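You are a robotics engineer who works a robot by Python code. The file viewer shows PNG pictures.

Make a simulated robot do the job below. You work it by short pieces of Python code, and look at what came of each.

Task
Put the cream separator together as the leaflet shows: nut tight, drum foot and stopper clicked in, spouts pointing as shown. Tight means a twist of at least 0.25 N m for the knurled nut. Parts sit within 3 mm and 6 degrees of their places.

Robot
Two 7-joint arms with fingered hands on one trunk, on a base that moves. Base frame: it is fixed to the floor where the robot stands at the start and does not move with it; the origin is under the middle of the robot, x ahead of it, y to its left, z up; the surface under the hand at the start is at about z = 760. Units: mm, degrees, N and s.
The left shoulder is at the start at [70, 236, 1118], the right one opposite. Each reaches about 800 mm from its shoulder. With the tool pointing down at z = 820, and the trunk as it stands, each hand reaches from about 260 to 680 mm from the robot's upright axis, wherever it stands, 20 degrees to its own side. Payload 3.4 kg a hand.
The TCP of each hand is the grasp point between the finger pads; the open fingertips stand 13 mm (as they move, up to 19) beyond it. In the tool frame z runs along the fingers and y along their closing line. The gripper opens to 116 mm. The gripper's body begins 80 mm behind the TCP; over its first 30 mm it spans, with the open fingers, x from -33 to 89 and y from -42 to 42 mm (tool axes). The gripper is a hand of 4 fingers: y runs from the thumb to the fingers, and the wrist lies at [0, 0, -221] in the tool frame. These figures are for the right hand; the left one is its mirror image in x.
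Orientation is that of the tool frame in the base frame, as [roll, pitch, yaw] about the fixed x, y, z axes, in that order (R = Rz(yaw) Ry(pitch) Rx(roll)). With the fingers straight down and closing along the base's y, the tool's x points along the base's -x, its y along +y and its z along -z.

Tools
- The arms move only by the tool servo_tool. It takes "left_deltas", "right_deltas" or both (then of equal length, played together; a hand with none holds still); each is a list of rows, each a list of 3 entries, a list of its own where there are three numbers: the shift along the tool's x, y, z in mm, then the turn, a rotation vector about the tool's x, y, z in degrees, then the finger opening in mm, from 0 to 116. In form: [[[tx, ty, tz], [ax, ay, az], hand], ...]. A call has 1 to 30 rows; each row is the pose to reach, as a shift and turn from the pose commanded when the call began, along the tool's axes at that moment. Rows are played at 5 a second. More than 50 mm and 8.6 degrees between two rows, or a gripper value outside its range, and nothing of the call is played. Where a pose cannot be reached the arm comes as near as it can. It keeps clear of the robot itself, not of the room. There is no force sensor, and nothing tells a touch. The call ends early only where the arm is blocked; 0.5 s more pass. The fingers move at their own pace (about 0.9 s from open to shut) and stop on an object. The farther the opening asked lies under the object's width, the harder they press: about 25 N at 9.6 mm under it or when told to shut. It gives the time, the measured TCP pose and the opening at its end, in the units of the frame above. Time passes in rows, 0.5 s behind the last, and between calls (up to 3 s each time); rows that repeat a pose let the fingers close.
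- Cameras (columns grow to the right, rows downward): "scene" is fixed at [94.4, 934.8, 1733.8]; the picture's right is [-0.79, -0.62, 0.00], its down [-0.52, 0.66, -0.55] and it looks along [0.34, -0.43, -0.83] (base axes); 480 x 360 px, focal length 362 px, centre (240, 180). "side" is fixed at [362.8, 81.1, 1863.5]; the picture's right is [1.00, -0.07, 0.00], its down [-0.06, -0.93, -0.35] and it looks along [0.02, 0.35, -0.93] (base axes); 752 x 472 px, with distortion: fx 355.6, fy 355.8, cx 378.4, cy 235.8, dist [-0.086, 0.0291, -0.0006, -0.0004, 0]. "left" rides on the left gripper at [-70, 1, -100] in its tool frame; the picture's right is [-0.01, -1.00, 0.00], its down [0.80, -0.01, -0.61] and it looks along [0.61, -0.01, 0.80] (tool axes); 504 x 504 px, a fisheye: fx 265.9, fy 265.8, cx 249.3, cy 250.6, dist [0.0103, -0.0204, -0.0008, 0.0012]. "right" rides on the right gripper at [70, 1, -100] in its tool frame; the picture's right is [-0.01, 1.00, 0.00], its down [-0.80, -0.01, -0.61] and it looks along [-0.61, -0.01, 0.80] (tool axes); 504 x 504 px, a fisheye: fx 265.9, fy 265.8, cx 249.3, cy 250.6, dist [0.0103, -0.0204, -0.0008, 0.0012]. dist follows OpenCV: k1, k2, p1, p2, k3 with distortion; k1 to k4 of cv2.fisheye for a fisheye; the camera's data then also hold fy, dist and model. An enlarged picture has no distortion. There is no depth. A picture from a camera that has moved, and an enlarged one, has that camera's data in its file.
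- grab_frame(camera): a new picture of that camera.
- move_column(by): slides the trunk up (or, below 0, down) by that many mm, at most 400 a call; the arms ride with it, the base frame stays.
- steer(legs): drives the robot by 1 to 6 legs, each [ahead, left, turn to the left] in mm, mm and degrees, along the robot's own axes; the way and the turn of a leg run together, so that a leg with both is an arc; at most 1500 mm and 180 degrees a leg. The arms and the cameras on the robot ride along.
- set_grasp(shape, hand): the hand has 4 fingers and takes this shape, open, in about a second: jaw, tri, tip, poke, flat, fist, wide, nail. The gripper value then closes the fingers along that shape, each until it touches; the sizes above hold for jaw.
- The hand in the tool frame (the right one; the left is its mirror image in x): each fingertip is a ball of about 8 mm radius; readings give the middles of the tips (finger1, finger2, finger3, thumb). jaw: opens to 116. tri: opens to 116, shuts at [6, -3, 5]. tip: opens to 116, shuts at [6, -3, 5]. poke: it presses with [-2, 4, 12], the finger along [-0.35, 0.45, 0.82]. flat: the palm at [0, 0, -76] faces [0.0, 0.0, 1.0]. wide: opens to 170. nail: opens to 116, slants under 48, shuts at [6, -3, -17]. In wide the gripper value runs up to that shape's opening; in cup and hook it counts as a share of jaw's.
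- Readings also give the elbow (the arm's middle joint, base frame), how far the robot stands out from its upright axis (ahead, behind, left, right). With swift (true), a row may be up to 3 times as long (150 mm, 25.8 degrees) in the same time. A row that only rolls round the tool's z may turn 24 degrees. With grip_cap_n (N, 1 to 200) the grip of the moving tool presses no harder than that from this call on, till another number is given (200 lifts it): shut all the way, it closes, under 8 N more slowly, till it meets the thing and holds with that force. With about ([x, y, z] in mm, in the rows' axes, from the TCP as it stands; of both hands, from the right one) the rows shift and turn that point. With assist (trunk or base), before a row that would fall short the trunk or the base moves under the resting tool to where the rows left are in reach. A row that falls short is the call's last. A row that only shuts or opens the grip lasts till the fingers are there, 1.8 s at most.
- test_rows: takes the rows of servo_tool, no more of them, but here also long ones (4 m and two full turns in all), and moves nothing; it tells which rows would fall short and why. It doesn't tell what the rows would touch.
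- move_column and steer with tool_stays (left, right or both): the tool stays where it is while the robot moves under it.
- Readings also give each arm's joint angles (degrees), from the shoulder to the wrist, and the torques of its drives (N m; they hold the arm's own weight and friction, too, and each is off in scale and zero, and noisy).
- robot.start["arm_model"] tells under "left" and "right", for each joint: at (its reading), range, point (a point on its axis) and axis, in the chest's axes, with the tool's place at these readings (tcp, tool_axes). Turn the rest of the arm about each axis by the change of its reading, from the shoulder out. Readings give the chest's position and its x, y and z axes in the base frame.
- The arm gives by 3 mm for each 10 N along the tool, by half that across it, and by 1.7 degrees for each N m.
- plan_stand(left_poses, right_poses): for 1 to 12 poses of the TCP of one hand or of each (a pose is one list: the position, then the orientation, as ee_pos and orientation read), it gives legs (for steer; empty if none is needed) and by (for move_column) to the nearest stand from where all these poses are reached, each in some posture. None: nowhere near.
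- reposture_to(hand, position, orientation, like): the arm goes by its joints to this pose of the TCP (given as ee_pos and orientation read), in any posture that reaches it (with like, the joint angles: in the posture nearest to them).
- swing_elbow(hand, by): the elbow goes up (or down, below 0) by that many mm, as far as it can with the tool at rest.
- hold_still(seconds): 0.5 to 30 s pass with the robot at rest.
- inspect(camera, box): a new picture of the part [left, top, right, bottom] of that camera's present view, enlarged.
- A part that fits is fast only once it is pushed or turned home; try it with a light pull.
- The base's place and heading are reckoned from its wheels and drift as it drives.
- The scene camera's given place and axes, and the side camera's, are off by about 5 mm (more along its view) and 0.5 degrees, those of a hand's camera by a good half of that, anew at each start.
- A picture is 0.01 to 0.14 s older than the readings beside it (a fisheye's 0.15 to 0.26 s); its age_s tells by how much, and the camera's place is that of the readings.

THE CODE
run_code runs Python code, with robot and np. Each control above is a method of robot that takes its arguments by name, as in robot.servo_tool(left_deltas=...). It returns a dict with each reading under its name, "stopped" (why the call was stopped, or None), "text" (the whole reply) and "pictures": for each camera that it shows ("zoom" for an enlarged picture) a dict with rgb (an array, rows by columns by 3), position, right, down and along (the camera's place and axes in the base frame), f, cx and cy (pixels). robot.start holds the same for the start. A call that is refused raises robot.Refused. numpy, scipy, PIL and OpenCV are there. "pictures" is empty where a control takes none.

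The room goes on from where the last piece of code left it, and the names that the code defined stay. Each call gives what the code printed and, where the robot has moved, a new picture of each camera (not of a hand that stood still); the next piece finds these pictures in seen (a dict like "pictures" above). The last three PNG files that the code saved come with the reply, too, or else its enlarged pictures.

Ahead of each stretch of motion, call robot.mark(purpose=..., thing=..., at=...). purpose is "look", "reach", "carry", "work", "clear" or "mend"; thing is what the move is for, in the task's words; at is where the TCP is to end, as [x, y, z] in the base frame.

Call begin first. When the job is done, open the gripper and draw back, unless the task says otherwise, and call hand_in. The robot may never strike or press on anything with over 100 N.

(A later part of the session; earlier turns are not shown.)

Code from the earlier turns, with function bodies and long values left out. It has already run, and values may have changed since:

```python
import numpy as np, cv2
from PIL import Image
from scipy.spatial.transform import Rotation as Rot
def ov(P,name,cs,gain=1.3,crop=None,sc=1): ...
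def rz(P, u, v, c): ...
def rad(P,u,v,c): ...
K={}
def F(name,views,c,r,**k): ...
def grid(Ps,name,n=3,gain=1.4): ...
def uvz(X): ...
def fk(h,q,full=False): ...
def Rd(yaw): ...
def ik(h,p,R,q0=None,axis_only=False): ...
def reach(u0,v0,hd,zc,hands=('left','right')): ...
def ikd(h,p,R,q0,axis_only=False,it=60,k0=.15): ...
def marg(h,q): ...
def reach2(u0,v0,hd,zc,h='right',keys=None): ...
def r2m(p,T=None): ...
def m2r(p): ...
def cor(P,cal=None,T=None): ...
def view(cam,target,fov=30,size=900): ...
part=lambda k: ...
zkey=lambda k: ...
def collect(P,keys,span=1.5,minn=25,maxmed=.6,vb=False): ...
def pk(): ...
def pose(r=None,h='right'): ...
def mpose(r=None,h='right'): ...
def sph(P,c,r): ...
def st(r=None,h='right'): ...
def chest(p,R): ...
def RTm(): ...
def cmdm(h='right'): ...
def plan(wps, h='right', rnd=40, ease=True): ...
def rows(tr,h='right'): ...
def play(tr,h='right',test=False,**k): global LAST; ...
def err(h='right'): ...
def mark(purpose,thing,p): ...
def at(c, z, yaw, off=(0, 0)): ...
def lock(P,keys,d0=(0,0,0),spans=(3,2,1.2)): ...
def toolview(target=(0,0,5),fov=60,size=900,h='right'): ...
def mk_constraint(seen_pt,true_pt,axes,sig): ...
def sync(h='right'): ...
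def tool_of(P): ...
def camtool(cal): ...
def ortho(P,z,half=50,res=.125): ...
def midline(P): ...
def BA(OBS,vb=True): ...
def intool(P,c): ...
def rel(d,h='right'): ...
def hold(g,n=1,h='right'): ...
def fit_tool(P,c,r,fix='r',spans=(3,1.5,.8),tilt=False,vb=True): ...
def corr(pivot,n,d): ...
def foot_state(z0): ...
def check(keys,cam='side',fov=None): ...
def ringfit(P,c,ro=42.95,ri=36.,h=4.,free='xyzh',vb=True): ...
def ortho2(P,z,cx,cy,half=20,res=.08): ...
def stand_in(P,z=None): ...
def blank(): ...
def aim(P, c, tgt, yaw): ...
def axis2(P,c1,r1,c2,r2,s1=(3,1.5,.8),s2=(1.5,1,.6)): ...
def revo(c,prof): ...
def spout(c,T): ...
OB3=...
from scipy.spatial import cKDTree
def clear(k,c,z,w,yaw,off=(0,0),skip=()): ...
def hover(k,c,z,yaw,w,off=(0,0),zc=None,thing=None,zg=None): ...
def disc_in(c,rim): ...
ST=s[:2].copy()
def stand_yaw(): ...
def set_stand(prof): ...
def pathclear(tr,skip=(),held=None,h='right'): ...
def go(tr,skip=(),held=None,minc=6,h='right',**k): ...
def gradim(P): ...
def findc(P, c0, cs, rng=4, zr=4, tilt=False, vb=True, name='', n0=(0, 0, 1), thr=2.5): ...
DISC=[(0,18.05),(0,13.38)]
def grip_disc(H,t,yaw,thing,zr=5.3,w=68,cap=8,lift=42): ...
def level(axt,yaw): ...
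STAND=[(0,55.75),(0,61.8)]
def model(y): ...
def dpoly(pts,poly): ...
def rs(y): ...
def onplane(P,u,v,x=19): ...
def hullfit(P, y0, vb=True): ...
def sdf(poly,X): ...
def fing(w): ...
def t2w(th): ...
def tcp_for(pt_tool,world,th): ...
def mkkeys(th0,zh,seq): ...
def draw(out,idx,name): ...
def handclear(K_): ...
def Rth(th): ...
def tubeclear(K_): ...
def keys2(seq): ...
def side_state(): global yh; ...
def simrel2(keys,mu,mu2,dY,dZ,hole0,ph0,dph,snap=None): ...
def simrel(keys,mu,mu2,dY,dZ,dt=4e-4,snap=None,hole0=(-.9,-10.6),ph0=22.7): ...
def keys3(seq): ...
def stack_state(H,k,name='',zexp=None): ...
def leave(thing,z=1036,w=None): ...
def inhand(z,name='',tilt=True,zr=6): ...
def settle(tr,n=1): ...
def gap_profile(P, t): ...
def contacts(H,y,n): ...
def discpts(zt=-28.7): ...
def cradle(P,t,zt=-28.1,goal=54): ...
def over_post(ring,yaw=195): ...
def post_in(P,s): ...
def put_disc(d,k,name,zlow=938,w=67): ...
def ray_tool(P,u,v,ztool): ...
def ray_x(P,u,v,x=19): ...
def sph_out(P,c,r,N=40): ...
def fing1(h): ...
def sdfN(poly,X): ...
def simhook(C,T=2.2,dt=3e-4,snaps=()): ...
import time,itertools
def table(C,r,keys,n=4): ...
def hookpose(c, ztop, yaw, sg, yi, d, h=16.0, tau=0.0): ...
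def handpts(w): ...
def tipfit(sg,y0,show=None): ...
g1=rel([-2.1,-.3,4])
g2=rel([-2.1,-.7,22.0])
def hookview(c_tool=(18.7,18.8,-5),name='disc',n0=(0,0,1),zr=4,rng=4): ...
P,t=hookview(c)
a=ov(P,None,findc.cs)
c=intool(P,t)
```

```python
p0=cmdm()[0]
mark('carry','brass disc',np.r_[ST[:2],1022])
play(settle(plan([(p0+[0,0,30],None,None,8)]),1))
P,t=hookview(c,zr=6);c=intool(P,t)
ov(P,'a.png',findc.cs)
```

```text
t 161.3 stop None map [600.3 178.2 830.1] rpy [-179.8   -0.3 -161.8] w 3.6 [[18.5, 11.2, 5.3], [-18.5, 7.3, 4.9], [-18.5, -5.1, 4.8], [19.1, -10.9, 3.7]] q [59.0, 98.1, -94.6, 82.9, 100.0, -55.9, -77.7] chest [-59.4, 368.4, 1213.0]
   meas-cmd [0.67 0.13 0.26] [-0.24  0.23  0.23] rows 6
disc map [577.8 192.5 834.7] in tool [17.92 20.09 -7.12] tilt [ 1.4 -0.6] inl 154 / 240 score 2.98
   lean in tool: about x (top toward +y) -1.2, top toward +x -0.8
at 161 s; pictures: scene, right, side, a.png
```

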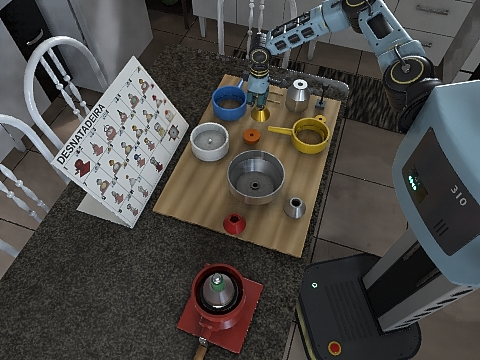

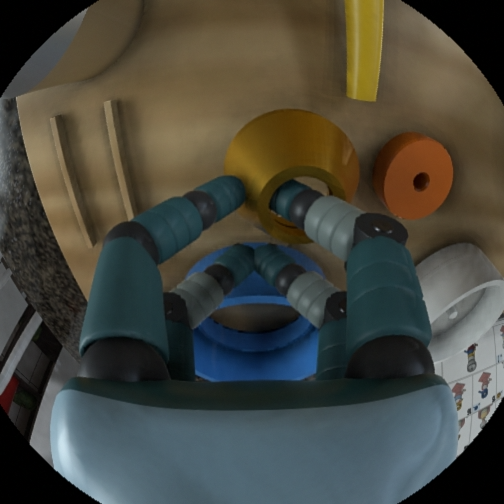

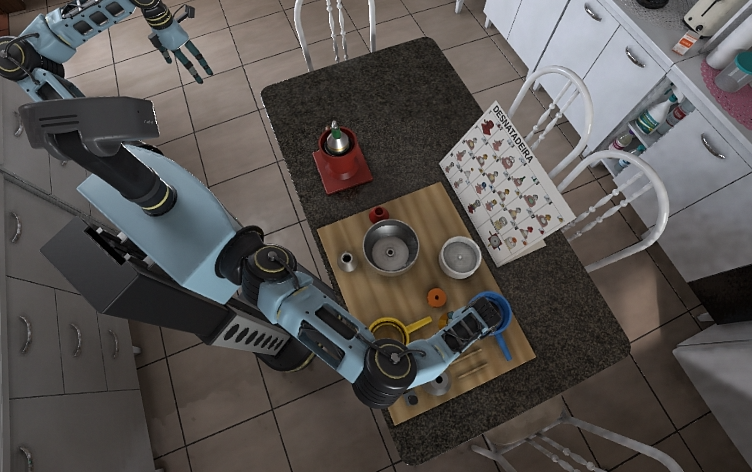

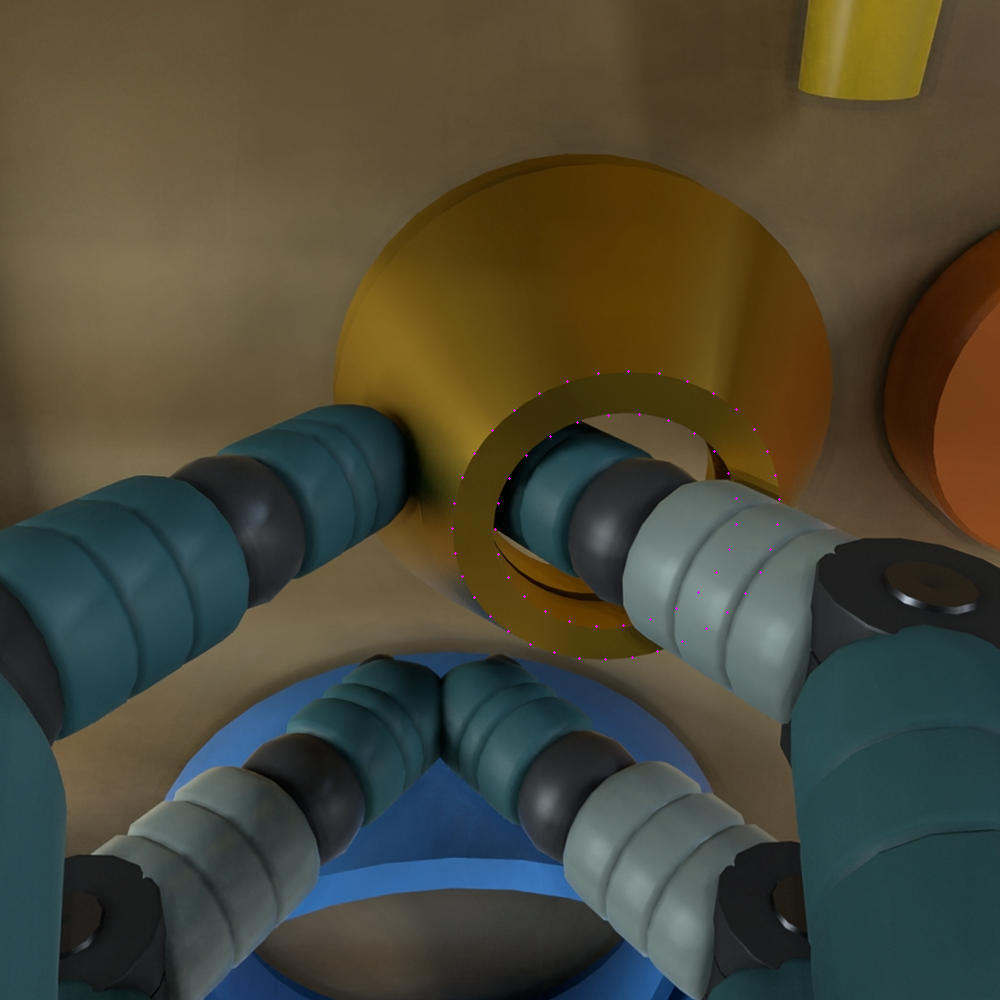

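```python
POSTP=np.array([[0,0],[4.8,0],[6,-2],[6,-14],[7.2,-14],[8.3,-15.5],[8.3,-25],[10.7,-25],[12.1,-26.5],[12.1,-60],[18,-60],[33.85,-89],[0,-89]],float)
def simdrop(C,T=1.5,dt=2e-4):
    g=lambda k:np.array([c[k] for c in C],float);N=len(C);mu,mdd,tau,yp,gap,wo,sp,comp,m,up=[g(k) for k in('mu','mdd','tau','yp','gap','wo','sp','comp','m','up')];tau=np.radians(tau)
    poly=np.array([[33.85,0],[18.05,28.9],[13.38,28.9],[13.38,22.7],[14.2,21.9],[19.9,21.9],[31.8,0]]);V=np.vstack([poly,poly*[-1,1]]);zc=13.5;I=m*370;PP=np.vstack([POSTP[1:11],POSTP[1:11]*[-1,1]])
    def rot(p,x):cs,sn=np.cos(p)[:,None],np.sin(p)[:,None];return np.stack([cs*x[...,0]-sn*x[...,1],sn*x[...,0]+cs*x[...,1]],-1)
    ey=np.c_[np.cos(tau),np.sin(tau)];ez=np.c_[np.sin(tau),-np.cos(tau)];ball=np.c_[yp,gap+8];tcp0=ball+11.4*ey-4.5*ez
    ph=tau+np.radians(-6);c=ball-rot(ph,np.tile([8.5,28.9-11.5-zc],(N,1,1)))[:,0];v=np.zeros((N,2));om=np.zeros(N);h=np.full((2,N),11.4);Fp=None;S={}
    def force(key,pen,n,vr,k,mu_):
        cd=k*.003;fn=np.where(pen>0,np.maximum(k*pen-cd*(vr*n).sum(-1),0),0);tn=np.stack([n[...,1],-n[...,0]],-1);vt=(vr*tn).sum(-1);lim=mu_[:,None]*fn
        S[key]=np.clip(S.get(key,0)-k*vt*dt,-lim,lim);return fn[...,None]*n+np.clip(S[key]-cd*.3*vt,-lim,lim)[...,None]*tn
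    def vel(x):r=x-c[:,None];return v[:,None]+om[:,None,None]*np.stack([-r[...,1],r[...,0]],-1)
    def dist(X):
        x=rot(-ph,X-c[:,None])+[0,zc];L,n=sdf(poly,np.stack([np.abs(x[...,0]),x[...,1]],-1));n[...,0]*=np.sign(x[...,0]);return L,rot(ph,n)
    for it in range(int(T/dt)):
        t=it*dt;op=np.clip((t-.1)*sp-3,-3,wo/2+8-11.4);aim=11.4+op;tcp=tcp0+(comp*np.maximum(op,0))[:,None]*ey+np.c_[-.6*up,up]*max(0,t-.1);Fb=np.zeros((N,2));Mb=np.zeros(N)
        def add(x,f):r=x-c[:,None];Fb[:]+=f.sum(1);Mb[:]+=(r[...,0]*f[...,1]-r[...,1]*f[...,0]).sum(1)
        Fs=[]
        for j,sg in enumerate((-1,1)):L_,r=fing1(h[j]);Fs.append(tcp[:,None]+sg*L_[...,0:1]*ey[:,None]+L_[...,1:2]*ez[:,None])
        X=np.concatenate([Fs[0],Fs[1][:,:1]],1);r=np.r_[r,8];vf=0*X if Fp is None else (X-Fp)/dt;Fp=X
        L,n=dist(X);x=X-n*L[...,None];f=force('f',r-L,-n,vel(x)-vf,np.r_[3.,np.full(11,1.8),3.],mu);add(x,f);q=(f*ey[:,None]).sum(-1);fh=np.stack([q[:,:12].sum(1),-q[:,12]])
        x=c[:,None]+rot(ph,V-[0,zc]);L,n=sdf(POSTP,np.stack([np.abs(x[...,0]),x[...,1]],-1));n[...,0]*=np.sign(x[...,0]);add(x,force('a',-L,n,vel(x),15.,mdd))
        x=np.repeat(PP[None],N,0);L,n=dist(x);add(x,force('b',-L,-n,vel(x),15.,mdd))
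        v+=dt*(Fb/m[:,None]*1000+[0,-9810]);om+=dt*Mb/I*1000;c=c+v*dt;ph=ph+om*dt;h+=dt*((aim-h)+fh)/.02
    top=c+rot(ph,np.tile([0,28.9-zc],(N,1,1)))[:,0];return top,np.degrees(ph)
rs=np.random.RandomState(0);G=list(itertools.product((0,-10,-20),(0,1),(2,5,8,11)));M=12
C=[dict(mu=rs.uniform(.25,.7),mdd=rs.uniform(.25,.6),tau=tau,yp=yp+rs.uniform(-1,1),gap=rs.uniform(1,4),wo=20,sp=rs.uniform(30,65),comp=cp,m=.04,up=0) for tau,cp,yp in G for _ in range(M)]
t0=time.time();top,ph=simdrop(C,T=1.1);print(time.time()-t0)
for i,gk in enumerate(G):print(gk,'seated',int((top[i*M:(i+1)*M,1]<-42).sum()),'/',M,np.round(top[i*M:(i+1)*M,1]).astype(int),np.round(ph[i*M:(i+1)*M]).astype(int))
```

```text
64.39063453674316
(0, 0, 2) seated 12 / 12 [-53 -53 -53 -53 -53 -53 -53 -53 -53 -53 -53 -53] [0 0 0 0 0 0 0 0 0 0 0 0]
(0, 0, 5) seated 12 / 12 [-53 -53 -53 -53 -53 -53 -53 -53 -53 -53 -53 -53] [0 0 0 0 0 0 0 0 0 0 0 0]
(0, 0, 8) seated 12 / 12 [-53 -53 -53 -53 -53 -53 -53 -53 -53 -53 -53 -53] [0 0 0 0 0 0 0 0 0 0 0 0]
(0, 0, 11) seated 12 / 12 [-53 -53 -53 -53 -53 -53 -53 -53 -53 -53 -53 -53] [0 0 0 0 0 0 0 0 0 0 0 0]
(0, 1, 2) seated 12 / 12 [-53 -53 -53 -53 -53 -53 -53 -53 -53 -53 -53 -53] [0 0 0 0 0 0 0 0 0 0 0 0]
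(0, 1, 5) seated 12 / 12 [-53 -53 -53 -53 -53 -53 -53 -53 -53 -53 -53 -53] [0 0 0 0 0 0 0 0 0 0 0 0]
(0, 1, 8) seated 12 / 12 [-53 -53 -53 -53 -53 -53 -53 -53 -53 -53 -53 -53] [0 0 0 0 0 0 0 0 0 0 0 0]
(0, 1, 11) seated 10 / 12 [-53 -53 -53 -53 -53  -6 -53 -53 -53 -53  -5 -53] [  0   0   0   0   0 -50   0   0   0   0 -44   0]
(-10, 0, 2) seated 12 / 12 [-53 -53 -53 -53 -53 -53 -53 -53 -53 -53 -53 -53] [0 0 0 0 0 0 0 0 0 0 0 0]
(-10, 0, 5) seated 12 / 12 [-53 -53 -53 -53 -53 -53 -53 -53 -53 -53 -53 -53] [0 0 0 0 0 0 0 0 0 0 0 0]
(-10, 0, 8) seated 12 / 12 [-53 -53 -53 -53 -53 -53 -53 -53 -53 -53 -53 -53] [0 0 0 0 0 0 0 0 0 0 0 0]
(-10, 0, 11) seated 12 / 12 [-53 -53 -53 -53 -53 -53 -53 -53 -53 -53 -53 -53] [0 0 0 0 0 0 0 0 0 0 0 0]
(-10, 1, 2) seated 12 / 12 [-53 -53 -53 -53 -53 -53 -53 -53 -53 -53 -53 -53] [0 0 0 0 0 0 0 0 0 0 0 0]
(-10, 1, 5) seated 12 / 12 [-53 -53 -53 -53 -53 -53 -53 -53 -53 -53 -53 -53] [0 0 0 0 0 0 0 0 0 0 0 0]
(-10, 1, 8) seated 12 / 12 [-53 -53 -53 -53 -53 -53 -53 -53 -53 -53 -53 -53] [0 0 0 0 0 0 0 0 0 0 0 0]
(-10, 1, 11) seated 8 / 12 [-53 -53  -6 -53  -5 -53 -53 -53 -53  -5 -53  -7] [  0   0 -50   0 -44   0   0   0   0 -44   0 -51]
(-20, 0, 2) seated 12 / 12 [-53 -53 -53 -53 -53 -53 -53 -53 -53 -53 -53 -53] [0 0 0 0 0 0 0 0 0 0 0 0]
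(-20, 0, 5) seated 12 / 12 [-53 -53 -53 -53 -53 -53 -53 -53 -53 -53 -53 -53] [0 0 0 0 0 0 0 0 0 0 0 0]
(-20, 0, 8) seated 12 / 12 [-53 -53 -53 -53 -53 -53 -53 -53 -53 -53 -53 -53] [0 0 0 0 0 0 0 0 0 0 0 0]
(-20, 0, 11) seated 11 / 12 [-53 -53 -28 -53 -53 -53 -53 -53 -53 -53 -53 -53] [  0   0 -20   0   0   0   0   0   0   0   0   0]
(-20, 1, 2) seated 12 / 12 [-53 -53 -53 -53 -53 -53 -53 -53 -53 -53 -53 -53] [0 0 0 0 0 0 0 0 0 0 0 0]
(-20, 1, 5) seated 12 / 12 [-53 -53 -53 -53 -53 -53 -53 -53 -53 -53 -53 -53] [0 0 0 0 0 0 0 0 0 0 0 0]
(-20, 1, 8) seated 11 / 12 [-53 -53 -53 -53 -53 -53 -53 -53 -53 -53 -29 -53] [  0   0   0   0   0   0   0   0   0   0 -19   0]
(-20, 1, 11) seated 1 / 12 [ -6  -5  -6  -6  -6  -5  -5  -5 -53  -6  -5  -6] [-50 -44 -49 -50 -50 -44 -45 -45   0 -50 -44 -50]
at 161 s; pictures: none, as the robot has not moved
```

```python
p0=cmdm()[0];g=np.r_[p0[:2],802.8]
mark('mend','brass disc',g)
tr=plan([(g,None,None,9)]);tr=settle(tr,1)+[(g,tr[-1][1],13)]*2
play(tr)
P,t=hookview((18,19.5,-4.5));c=intool(P,t);print('depth',5.3-c[2])
ov(P,'a.png',findc.cs)
```

```text
t 163.4 stop None map [600.1 177.7 801.6] rpy [-179.9   -0.3 -161.8] w 12.4 [[18.8, 15.3, 4.0], [-18.6, 13.9, 4.9], [-18.3, -14.1, 4.2], [19.1, -14.9, 4.9]] q [57.0, 94.6, -97.0, 79.2, 102.1, -51.8, -78.9] chest [-59.4, 368.5, 1213.0]
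   meas-cmd [ 0.47 -0.39 -1.24] [-0.14  0.26  0.23] rows 7
disc map [577.7 191.5 805.6] in tool [18.6  19.81 -4.3 ] tilt [-0.3  0.3] inl 171 / 240 score 3.04
   lean in tool: about x (top toward +y) 0.2, top toward +x 0.6
depth 9.60062440665282
at 163 s; pictures: scene, right, side, a.png
```

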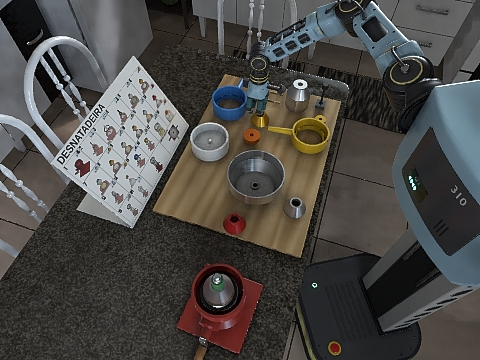

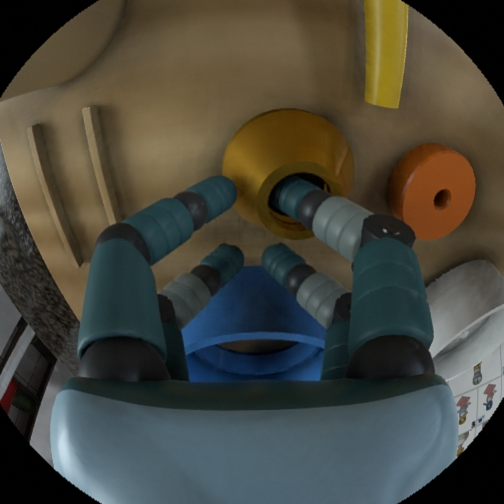

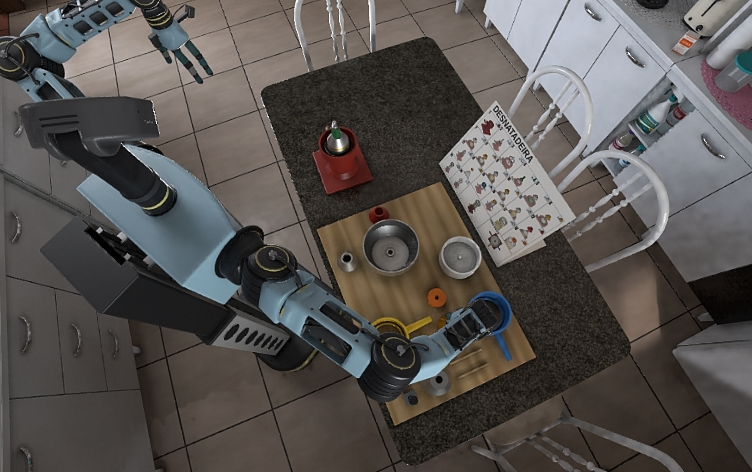

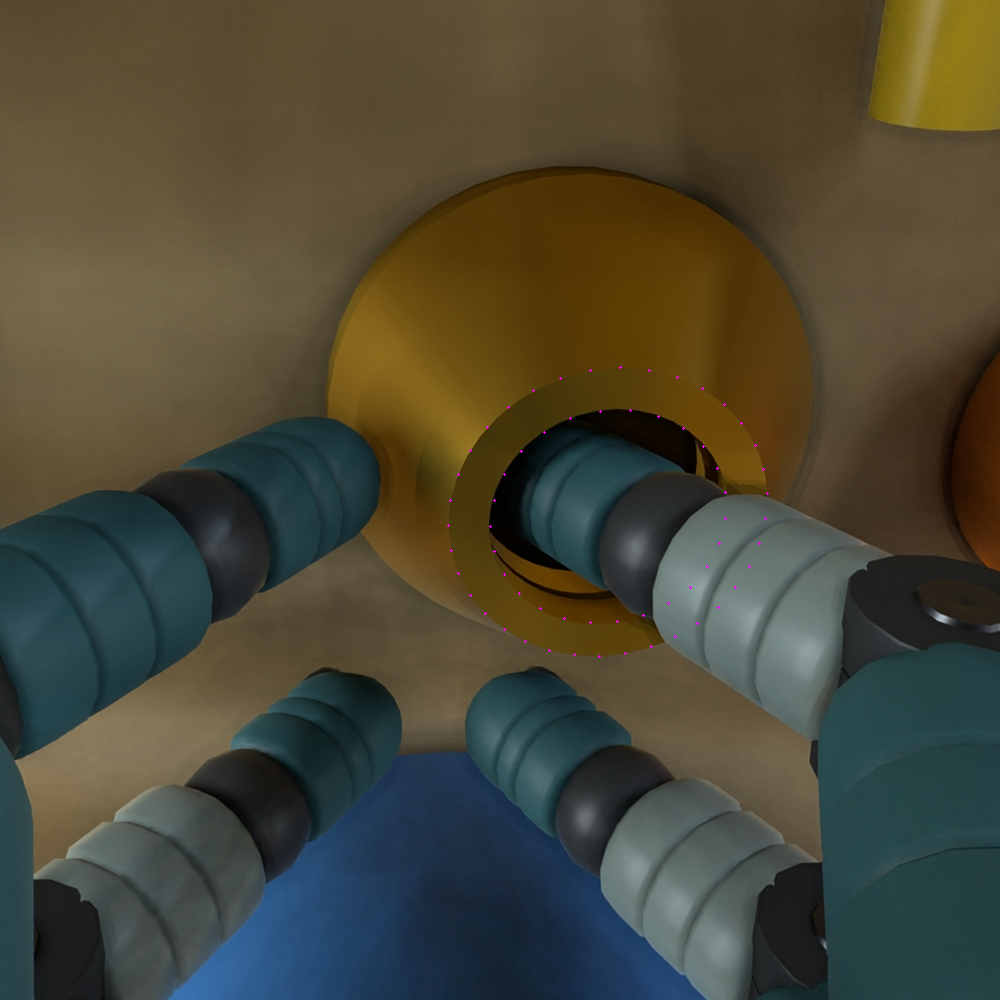

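```python
play(hold(2,3),grip_cap_n=4)
P,t=hookview(c);a=ov(P,None,findc.cs);c=intool(P,t)
p0=cmdm()[0]
mark('carry','brass disc',np.r_[ST[:2],1022])
play(settle(plan([(p0+[0,0,30],None,None,8)]),1))
P,t=hookview(c,zr=6);c=intool(P,t)
Image.fromarray(np.hstack([a,ov(P,None,findc.cs)])).save('a.png')
```

```text
t 164.6 stop None map [600.1 177.6 801.8] rpy [-179.8   -0.4 -161.8] w 0.3 [[19.2, 10.6, 4.8], [-19.2, 7.5, 4.2], [-19.0, -6.7, 3.5], [19.6, -9.6, 5.7]] q [57.0, 94.6, -96.9, 79.2, 102.0, -51.9, -78.9] chest [-59.5, 368.4, 1213.0]
   meas-cmd [ 0.47 -0.49 -1.04] [-0.27  0.33  0.23] rows 3
disc map [577.5 191.6 805.9] in tool [18.66 20.05 -4.37] tilt [-0.  0.] inl 162 / 240 score 3.11
   lean in tool: about x (top toward +y) -0.1, top toward +x 0.5
t 166.0 stop None map [600.2 177.3 832.2] rpy [-179.8   -0.3 -161.9] w 0.0 [[19.2, 10.6, 4.8], [-19.2, 7.5, 4.2], [-19.0, -6.7, 3.5], [19.6, -9.6, 5.7]] q [58.3, 98.5, -93.6, 83.1, 100.1, -56.2, -77.8] chest [-59.4, 368.4, 1213.0]
   meas-cmd [ 0.56 -0.77 -0.64] [-0.24  0.23  0.13] rows 6
disc map [576.7 190.1 836.7] in tool [18.12 19.34 -5.59] tilt [ 1.9 -5.1] inl 168 / 240 score 2.86
   lean in tool: about x (top toward +y) -5.5, top toward +x 0.1
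at 166 s; pictures: scene, right, side, a.png
```

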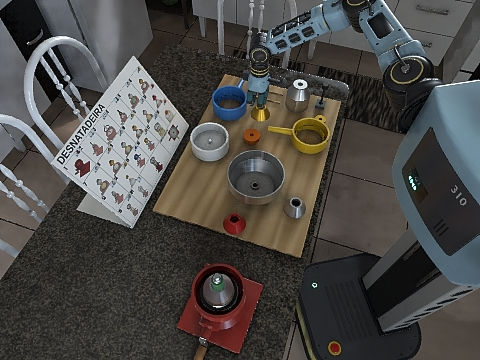

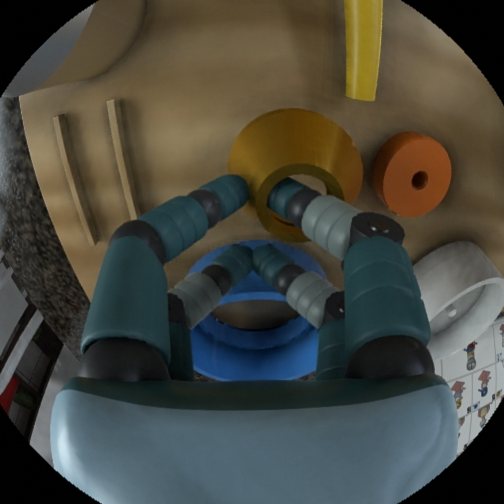

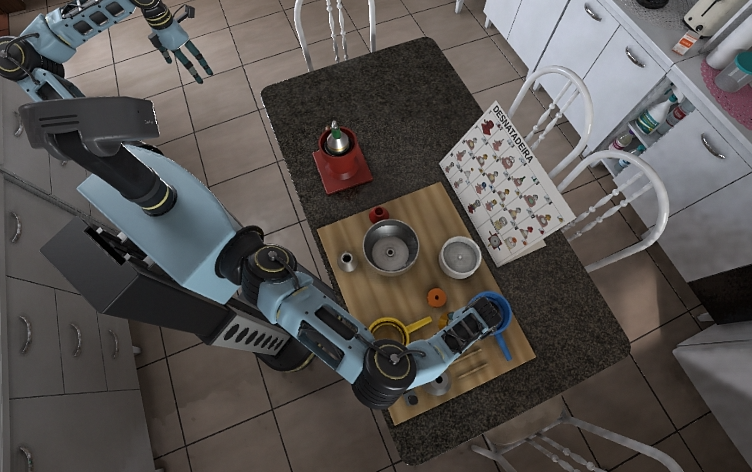

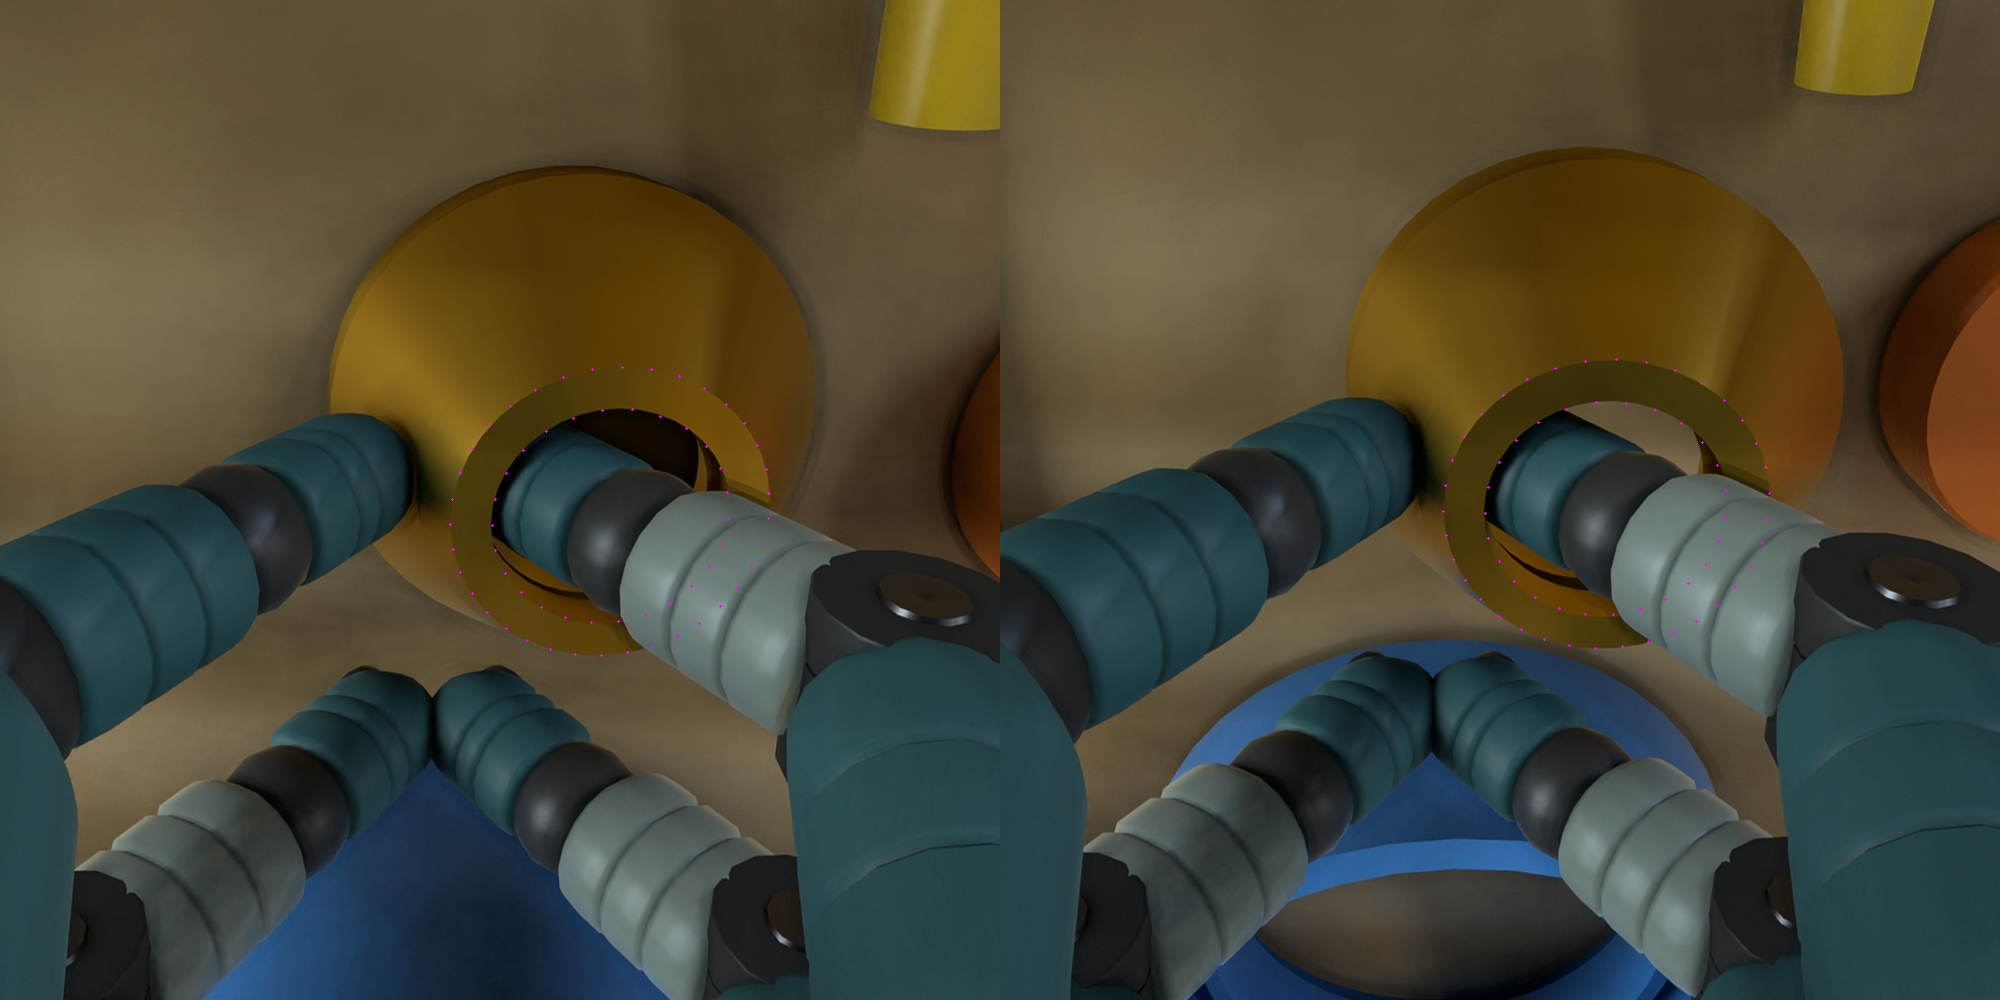

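```python
p0=cmdm()[0];g=p0+[0,0,-23]
mark('mend','brass disc',g)
play(plan([(g,None,None,9)]))
play(hold(2,4),grip_cap_n=1.5)
P,t=hookview(c,zr=6);c=intool(P,t)
ov(P,'a.png',findc.cs)
```

```text
t 167.3 stop None map [600.1 178.1 809.6] rpy [-179.9   -0.3 -161.9] w 0.0 [[19.2, 10.6, 4.8], [-19.2, 7.5, 4.2], [-19.0, -6.7, 3.5], [19.6, -9.6, 5.7]] q [56.6, 95.6, -95.6, 80.2, 101.6, -52.8, -78.7] chest [-59.5, 368.5, 1215.0]
   meas-cmd [ 0.47  0.02 -0.24] [-0.14  0.27  0.13] rows 4
t 168.5 stop None map [600.2 178.4 809.7] rpy [-179.9   -0.3 -161.9] w 1.9 [[19.6, 9.7, 4.5], [-19.2, 7.5, 4.2], [-19.0, -6.5, 4.4], [19.6, -9.6, 5.7]] q [56.6, 95.6, -95.5, 80.2, 101.6, -52.9, -78.6] chest [-59.7, 368.6, 1215.0]
   meas-cmd [ 0.58  0.31 -0.14] [-0.14  0.27  0.13] rows 4
disc map [578.1 191.5 815.1] in tool [18.09 18.5  -6.71] tilt [ 2.8 -8.3] inl 174 / 240 score 2.68
   lean in tool: about x (top toward +y) -8.8, top toward +x 0.2
at 169 s; pictures: scene, right, side, a.png
```

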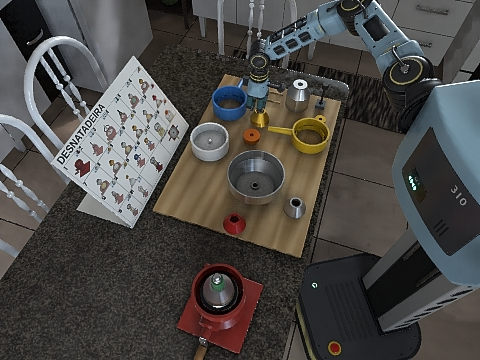

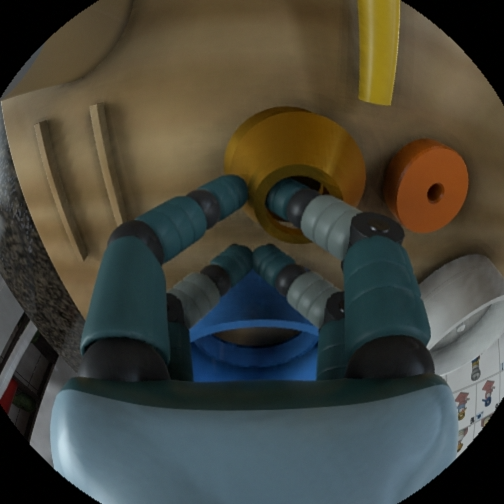

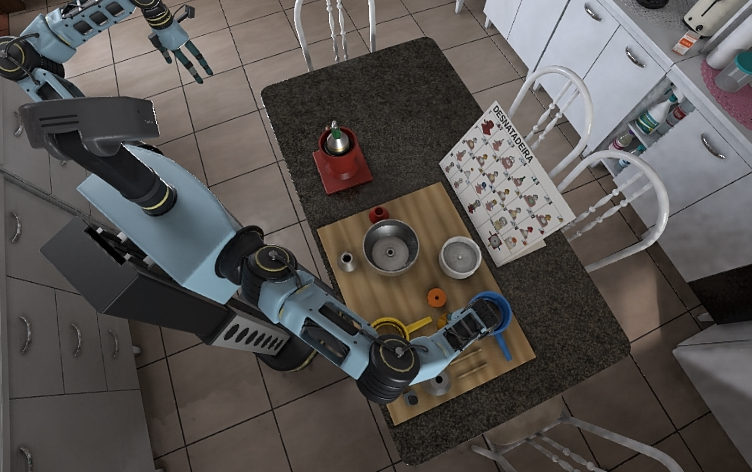

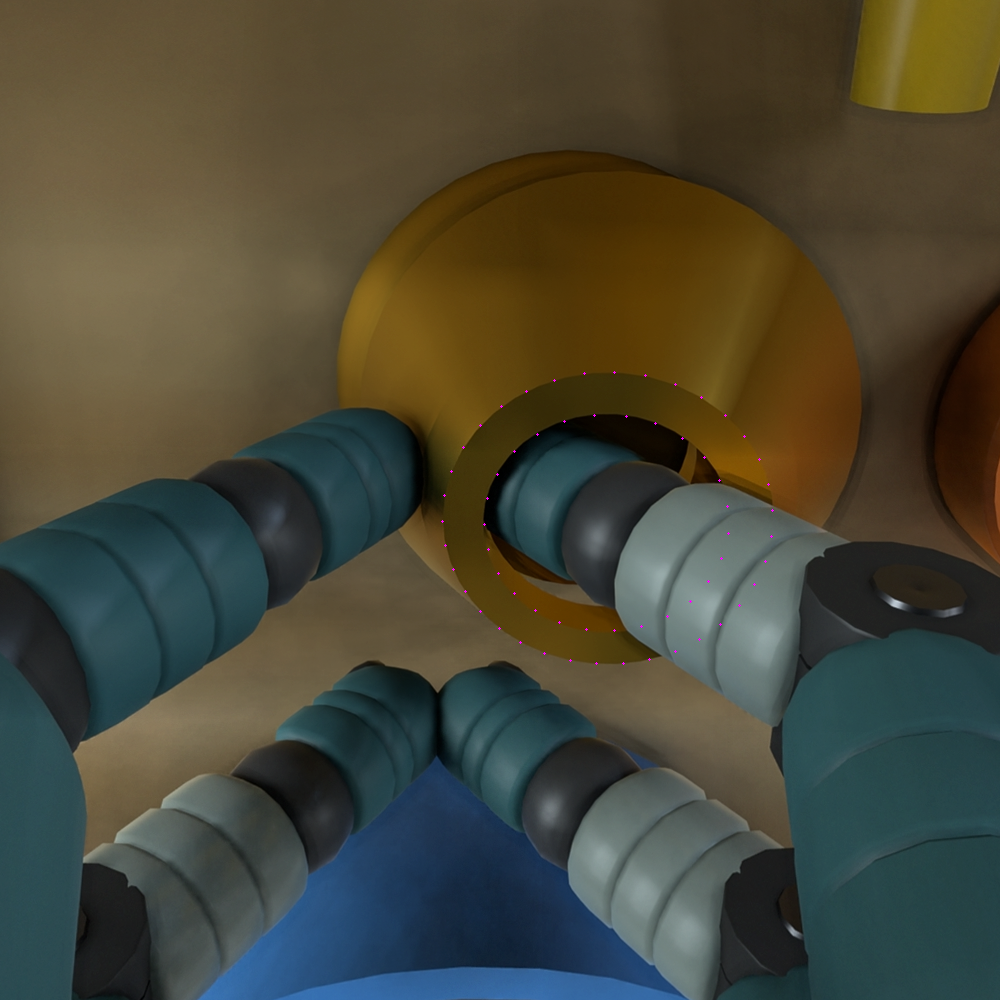

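```python
def hookpts(c,lean):
    a=np.linspace(0,2*np.pi,24,endpoint=False);Rl=Rot.from_euler('x',lean,degrees=True).as_matrix()
    return np.vstack([np.c_[r*np.cos(a),r*np.sin(a),np.full(24,z)]@Rl.T+c for z,r in((0,18),(28.9,34))])
HP=hookpts(c,-8.8);print(HP[24:].mean(0),HP[:,2].max())
PC=np.array([279.2,773.4]);PT_=np.array([18.3,14.7])
p0=cmdm()[0];q=over_post(PT_,195);u=(q-p0[:2])/np.linalg.norm(q-p0[:2])
mark('carry','brass disc',np.r_[q,1026])
tr=plan([(p0+[0,0,50],None,None,20),(np.r_[q-u*130,1052],195,None,44),(np.r_[q,1052],195,None,32),(np.r_[q,1026.5],195,None,11)],rnd=[25,50,8])
print(pathclear(tr[:-3],('brass',),HP))
go(settle(tr,2),skip=('brass','stand'),held=HP,grip_cap_n=4)
P,t=hookview(c,zr=5);c=intool(P,t);a=ov(P,None,findc.cs)
H=toolview((18,14,70),70,1000);s=findc(H,K['stand_o'],STAND,rng=6,name='stand');print('post top in tool',intool(H,s[:3]+[0,0,99.3]).round(1))
Image.fromarray(np.hstack([a,ov(H,None,findc.cs)])).save('a.png')
```

```text
[18.08600431 22.91652612 21.84828292] 27.049801349621283
{'blue': (14.2, 1), 'yel': (15.8, 0), 'float': (25.3, 0), 'stand': (27.5, 18)}
clearance {'blue': (14.2, 1), 'yel': (15.8, 0), 'float': (25.3, 0)}
t 174.5 stop None map [ 301.   762.9 1027. ] rpy [ 180.     0.  -164.7] w 0.5 [[19.6, 9.7, 4.5], [-19.2, 7.5, 4.2], [-18.7, -6.0, 4.5], [19.8, -8.1, 4.5]] q [86.0, 7.5, -76.9, 65.1, 80.9, -99.6, 0.3] chest [-60.1, 371.3, 1214.7]
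   meas-cmd [ 0.36 -1.08  0.55] [0.05 0.01 0.33] rows 25
disc map [ 277.6  776.5 1033.5] in tool [18.09 18.66 -8.21] tilt [  1.9 -11.9] inl 167 / 240 score 2.62
   lean in tool: about x (top toward +y) -12.0, top toward +x 1.2
stand map [279.7 771.9 908.7] in tool [ 17.31  13.97 116.64] tilt [0. 0.] inl 102 / 240 score 2.67
post top in tool [17.3 13.7 17.3]
at 175 s; pictures: scene, right, side, a.png
```

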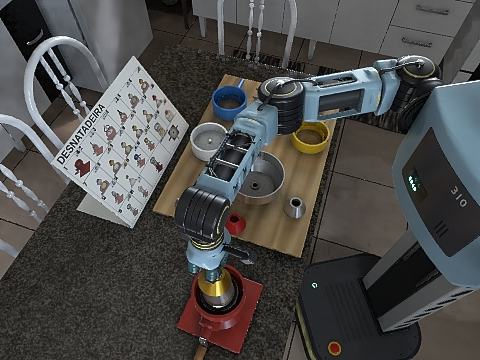

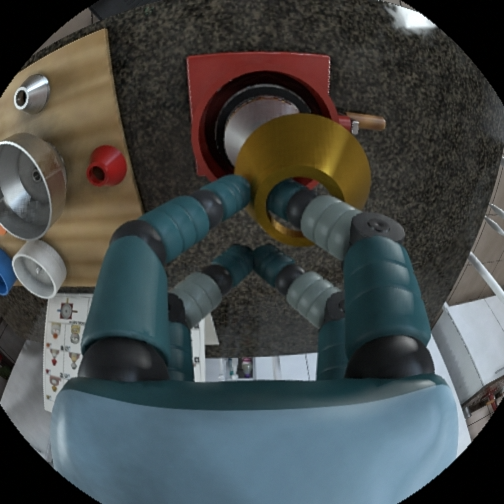

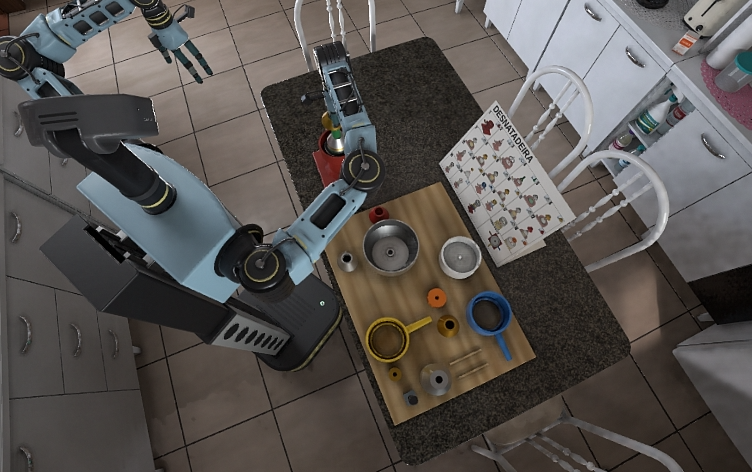

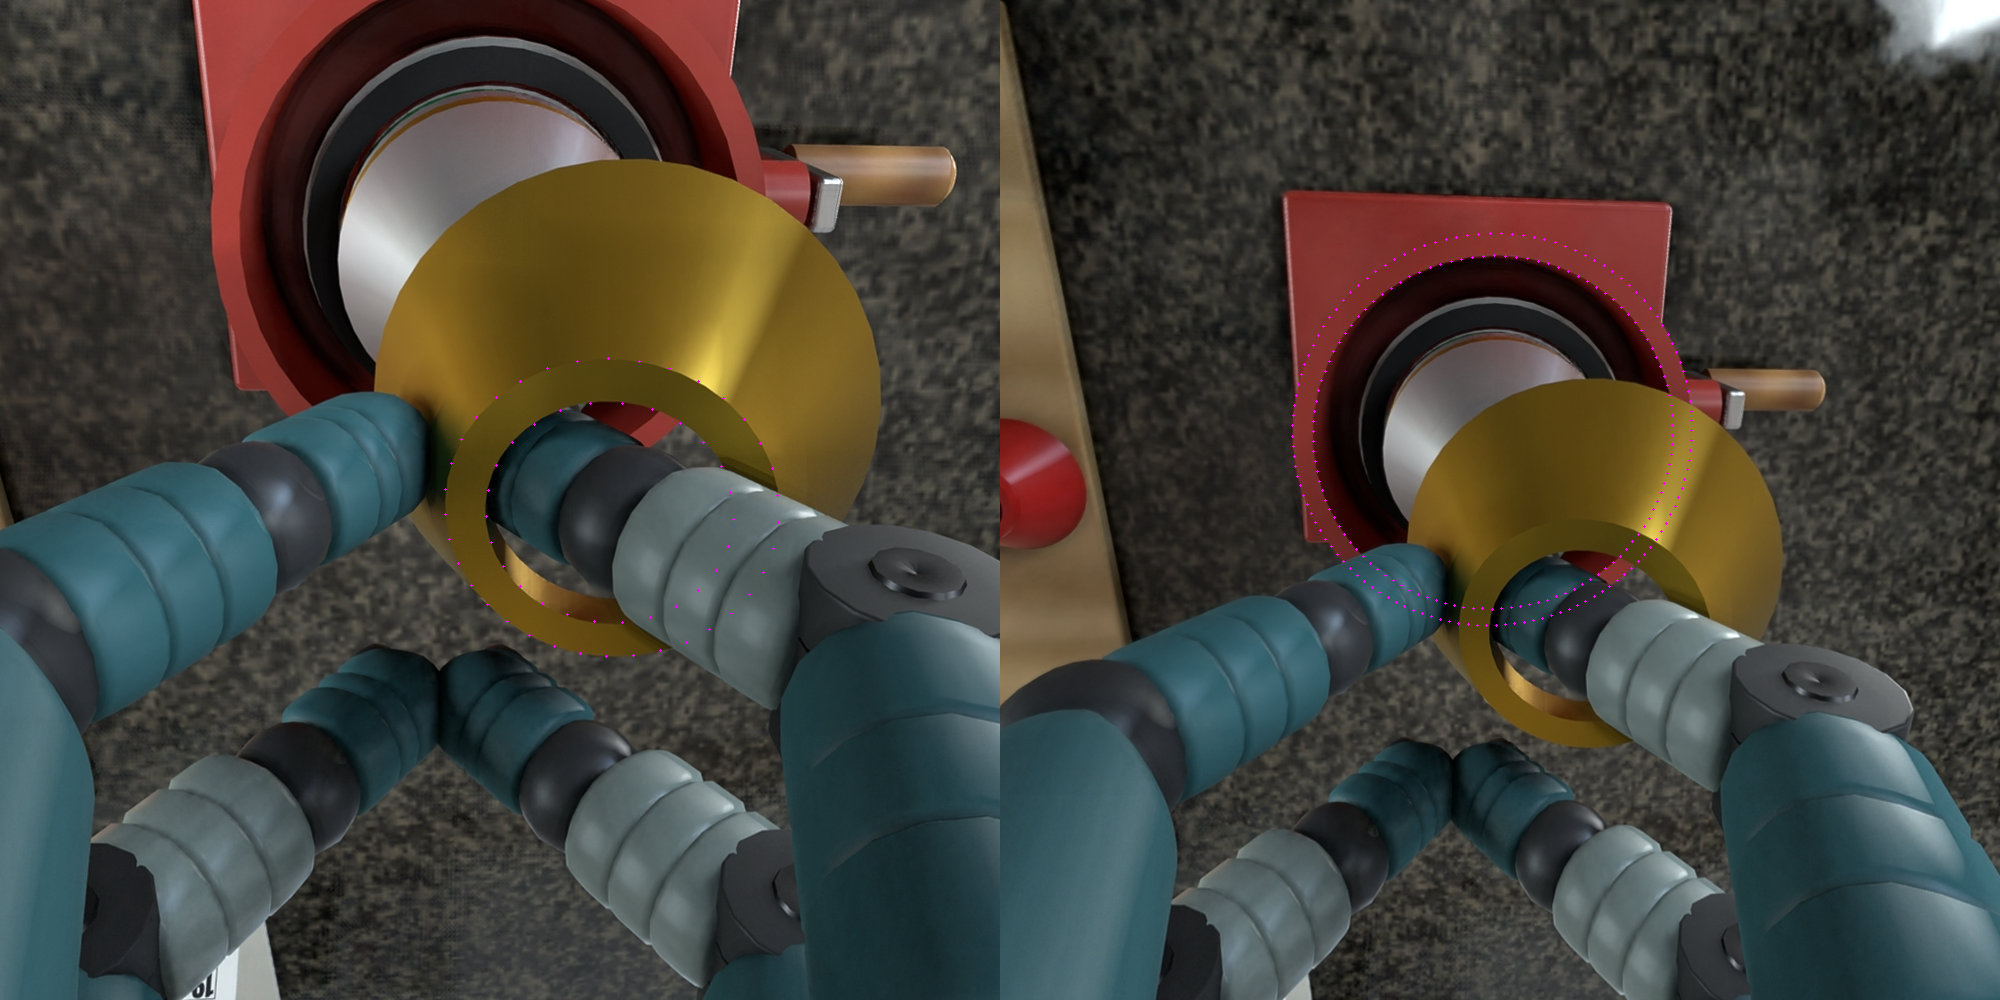

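```python
mark('clear','brass disc',cmdm()[0])
play(hold(22,4))
H=toolview((18,14,70),55,1100);s,t=stack_state(H,4,'brass disc');ov(H,'a.png',findc.cs)
```

```text
t 176.3 stop None map [ 301.4  762.9 1027.5] rpy [ 180.     0.  -164.7] w 22.2 [[19.5, 19.5, 4.6], [-18.5, 18.7, 4.1], [-19.0, -19.1, 4.7], [19.0, -18.8, 4.2]] q [86.1, 7.5, -76.8, 65.1, 81.0, -99.6, 0.3] chest [-60.2, 371.3, 1214.7]
   meas-cmd [ 0.76 -1.08  0.95] [0.05 0.01 0.33] rows 4
stand map [279.8 772.6 908.8] in tool [ 17.45  14.69 116.92] tilt [0. 0.] inl 173 / 240 score 3.18
brass disc map [280.2 772.7 954.8] in tool [17.   14.62 70.92] tilt [0. 0.] inl 166 / 360 score 3.60
top-stand [ 0.4  0.2 46. ] expected 46.2
at 176 s; pictures: scene, right, side, a.png
```

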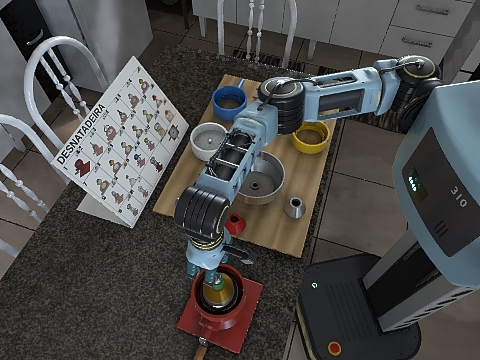

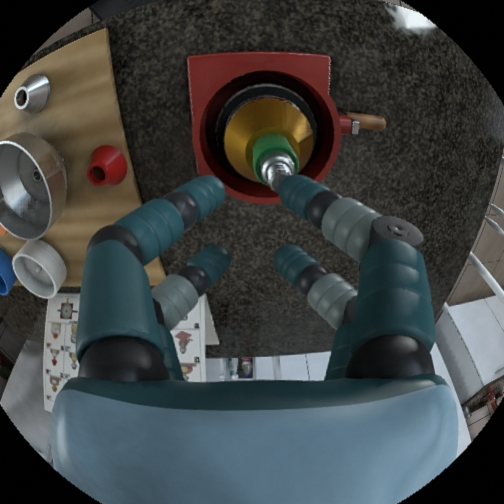

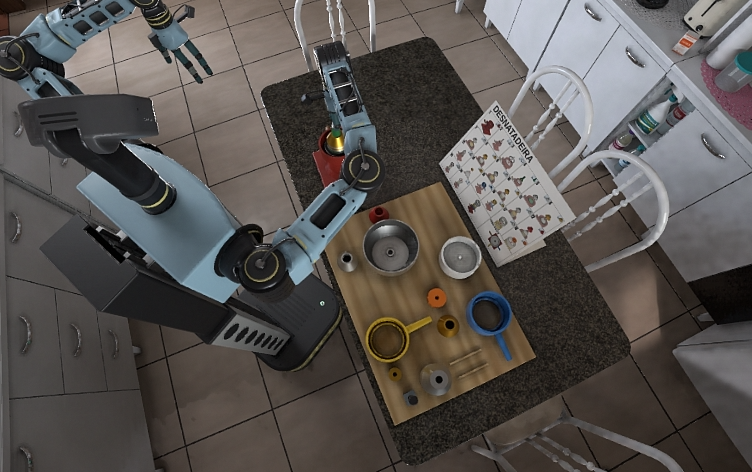

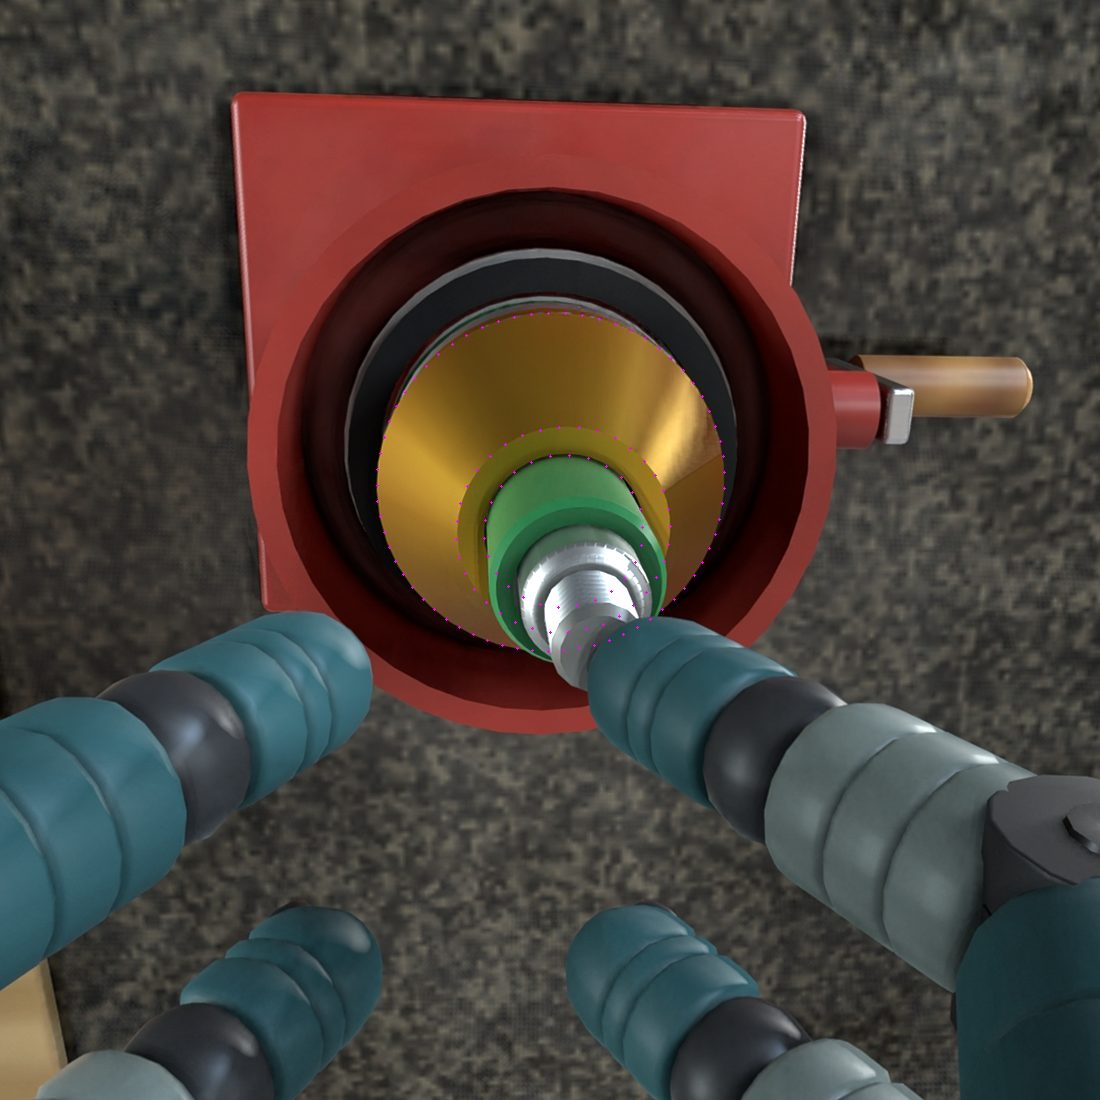

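```python
set_stand([(34,925),(18,955),(12.2,955),(12.2,982.5),(8.3,983),(6,1007.5)])
K['steel_o']=np.array([286.5,416.4,804.3,18.05]);Ps=check(['steel_o'],'side');Ps=check(['steel_o'],'scene')
Pb=view('side',[578,192,790],6,500);tb=findc(Pb,[578,192,797.3],DISC,rng=8,zr=.1,name='brass 1')
SC=np.array([284.3,416.6])
for yaw in(150,165,180,195,210,225,240):
    for sg in(1,-1):
        o=[]
        for zt in(804.3,797.3):
            p,R=hookpose(SC,zt,yaw,sg,4.2,11)
            X=p+np.array([a for a,r in handpts(17)])@R.T;rr=np.array([r for a,r in handpts(17)])
            o.append(round(float((cKDTree(OB3['tank']).query(X)[0]-rr).min())))
        print(yaw,sg,o)
ov(Pb,'a.png',findc.cs)
```

```text
steel_o side shift [-0.32  0.17] good 69 /72
steel_o scene shift [-0.25 -0.03] good 66 /72
brass 1 map [578.  191.9 797. ] in tool  tilt [0. 0.] inl 201 / 240 score 3.80
150 1 [-7, -8]
150 -1 [-1, -1]
165 1 [-4, -5]
165 -1 [-1, -1]
180 1 [9, 9]
180 -1 [4, 4]
195 1 [3, 3]
195 -1 [10, 9]
210 1 [-1, -1]
210 -1 [-7, -7]
225 1 [-1, -1]
225 -1 [-8, -8]
240 1 [3, 3]
240 -1 [-7, -8]
at 176 s; pictures: a.png
```

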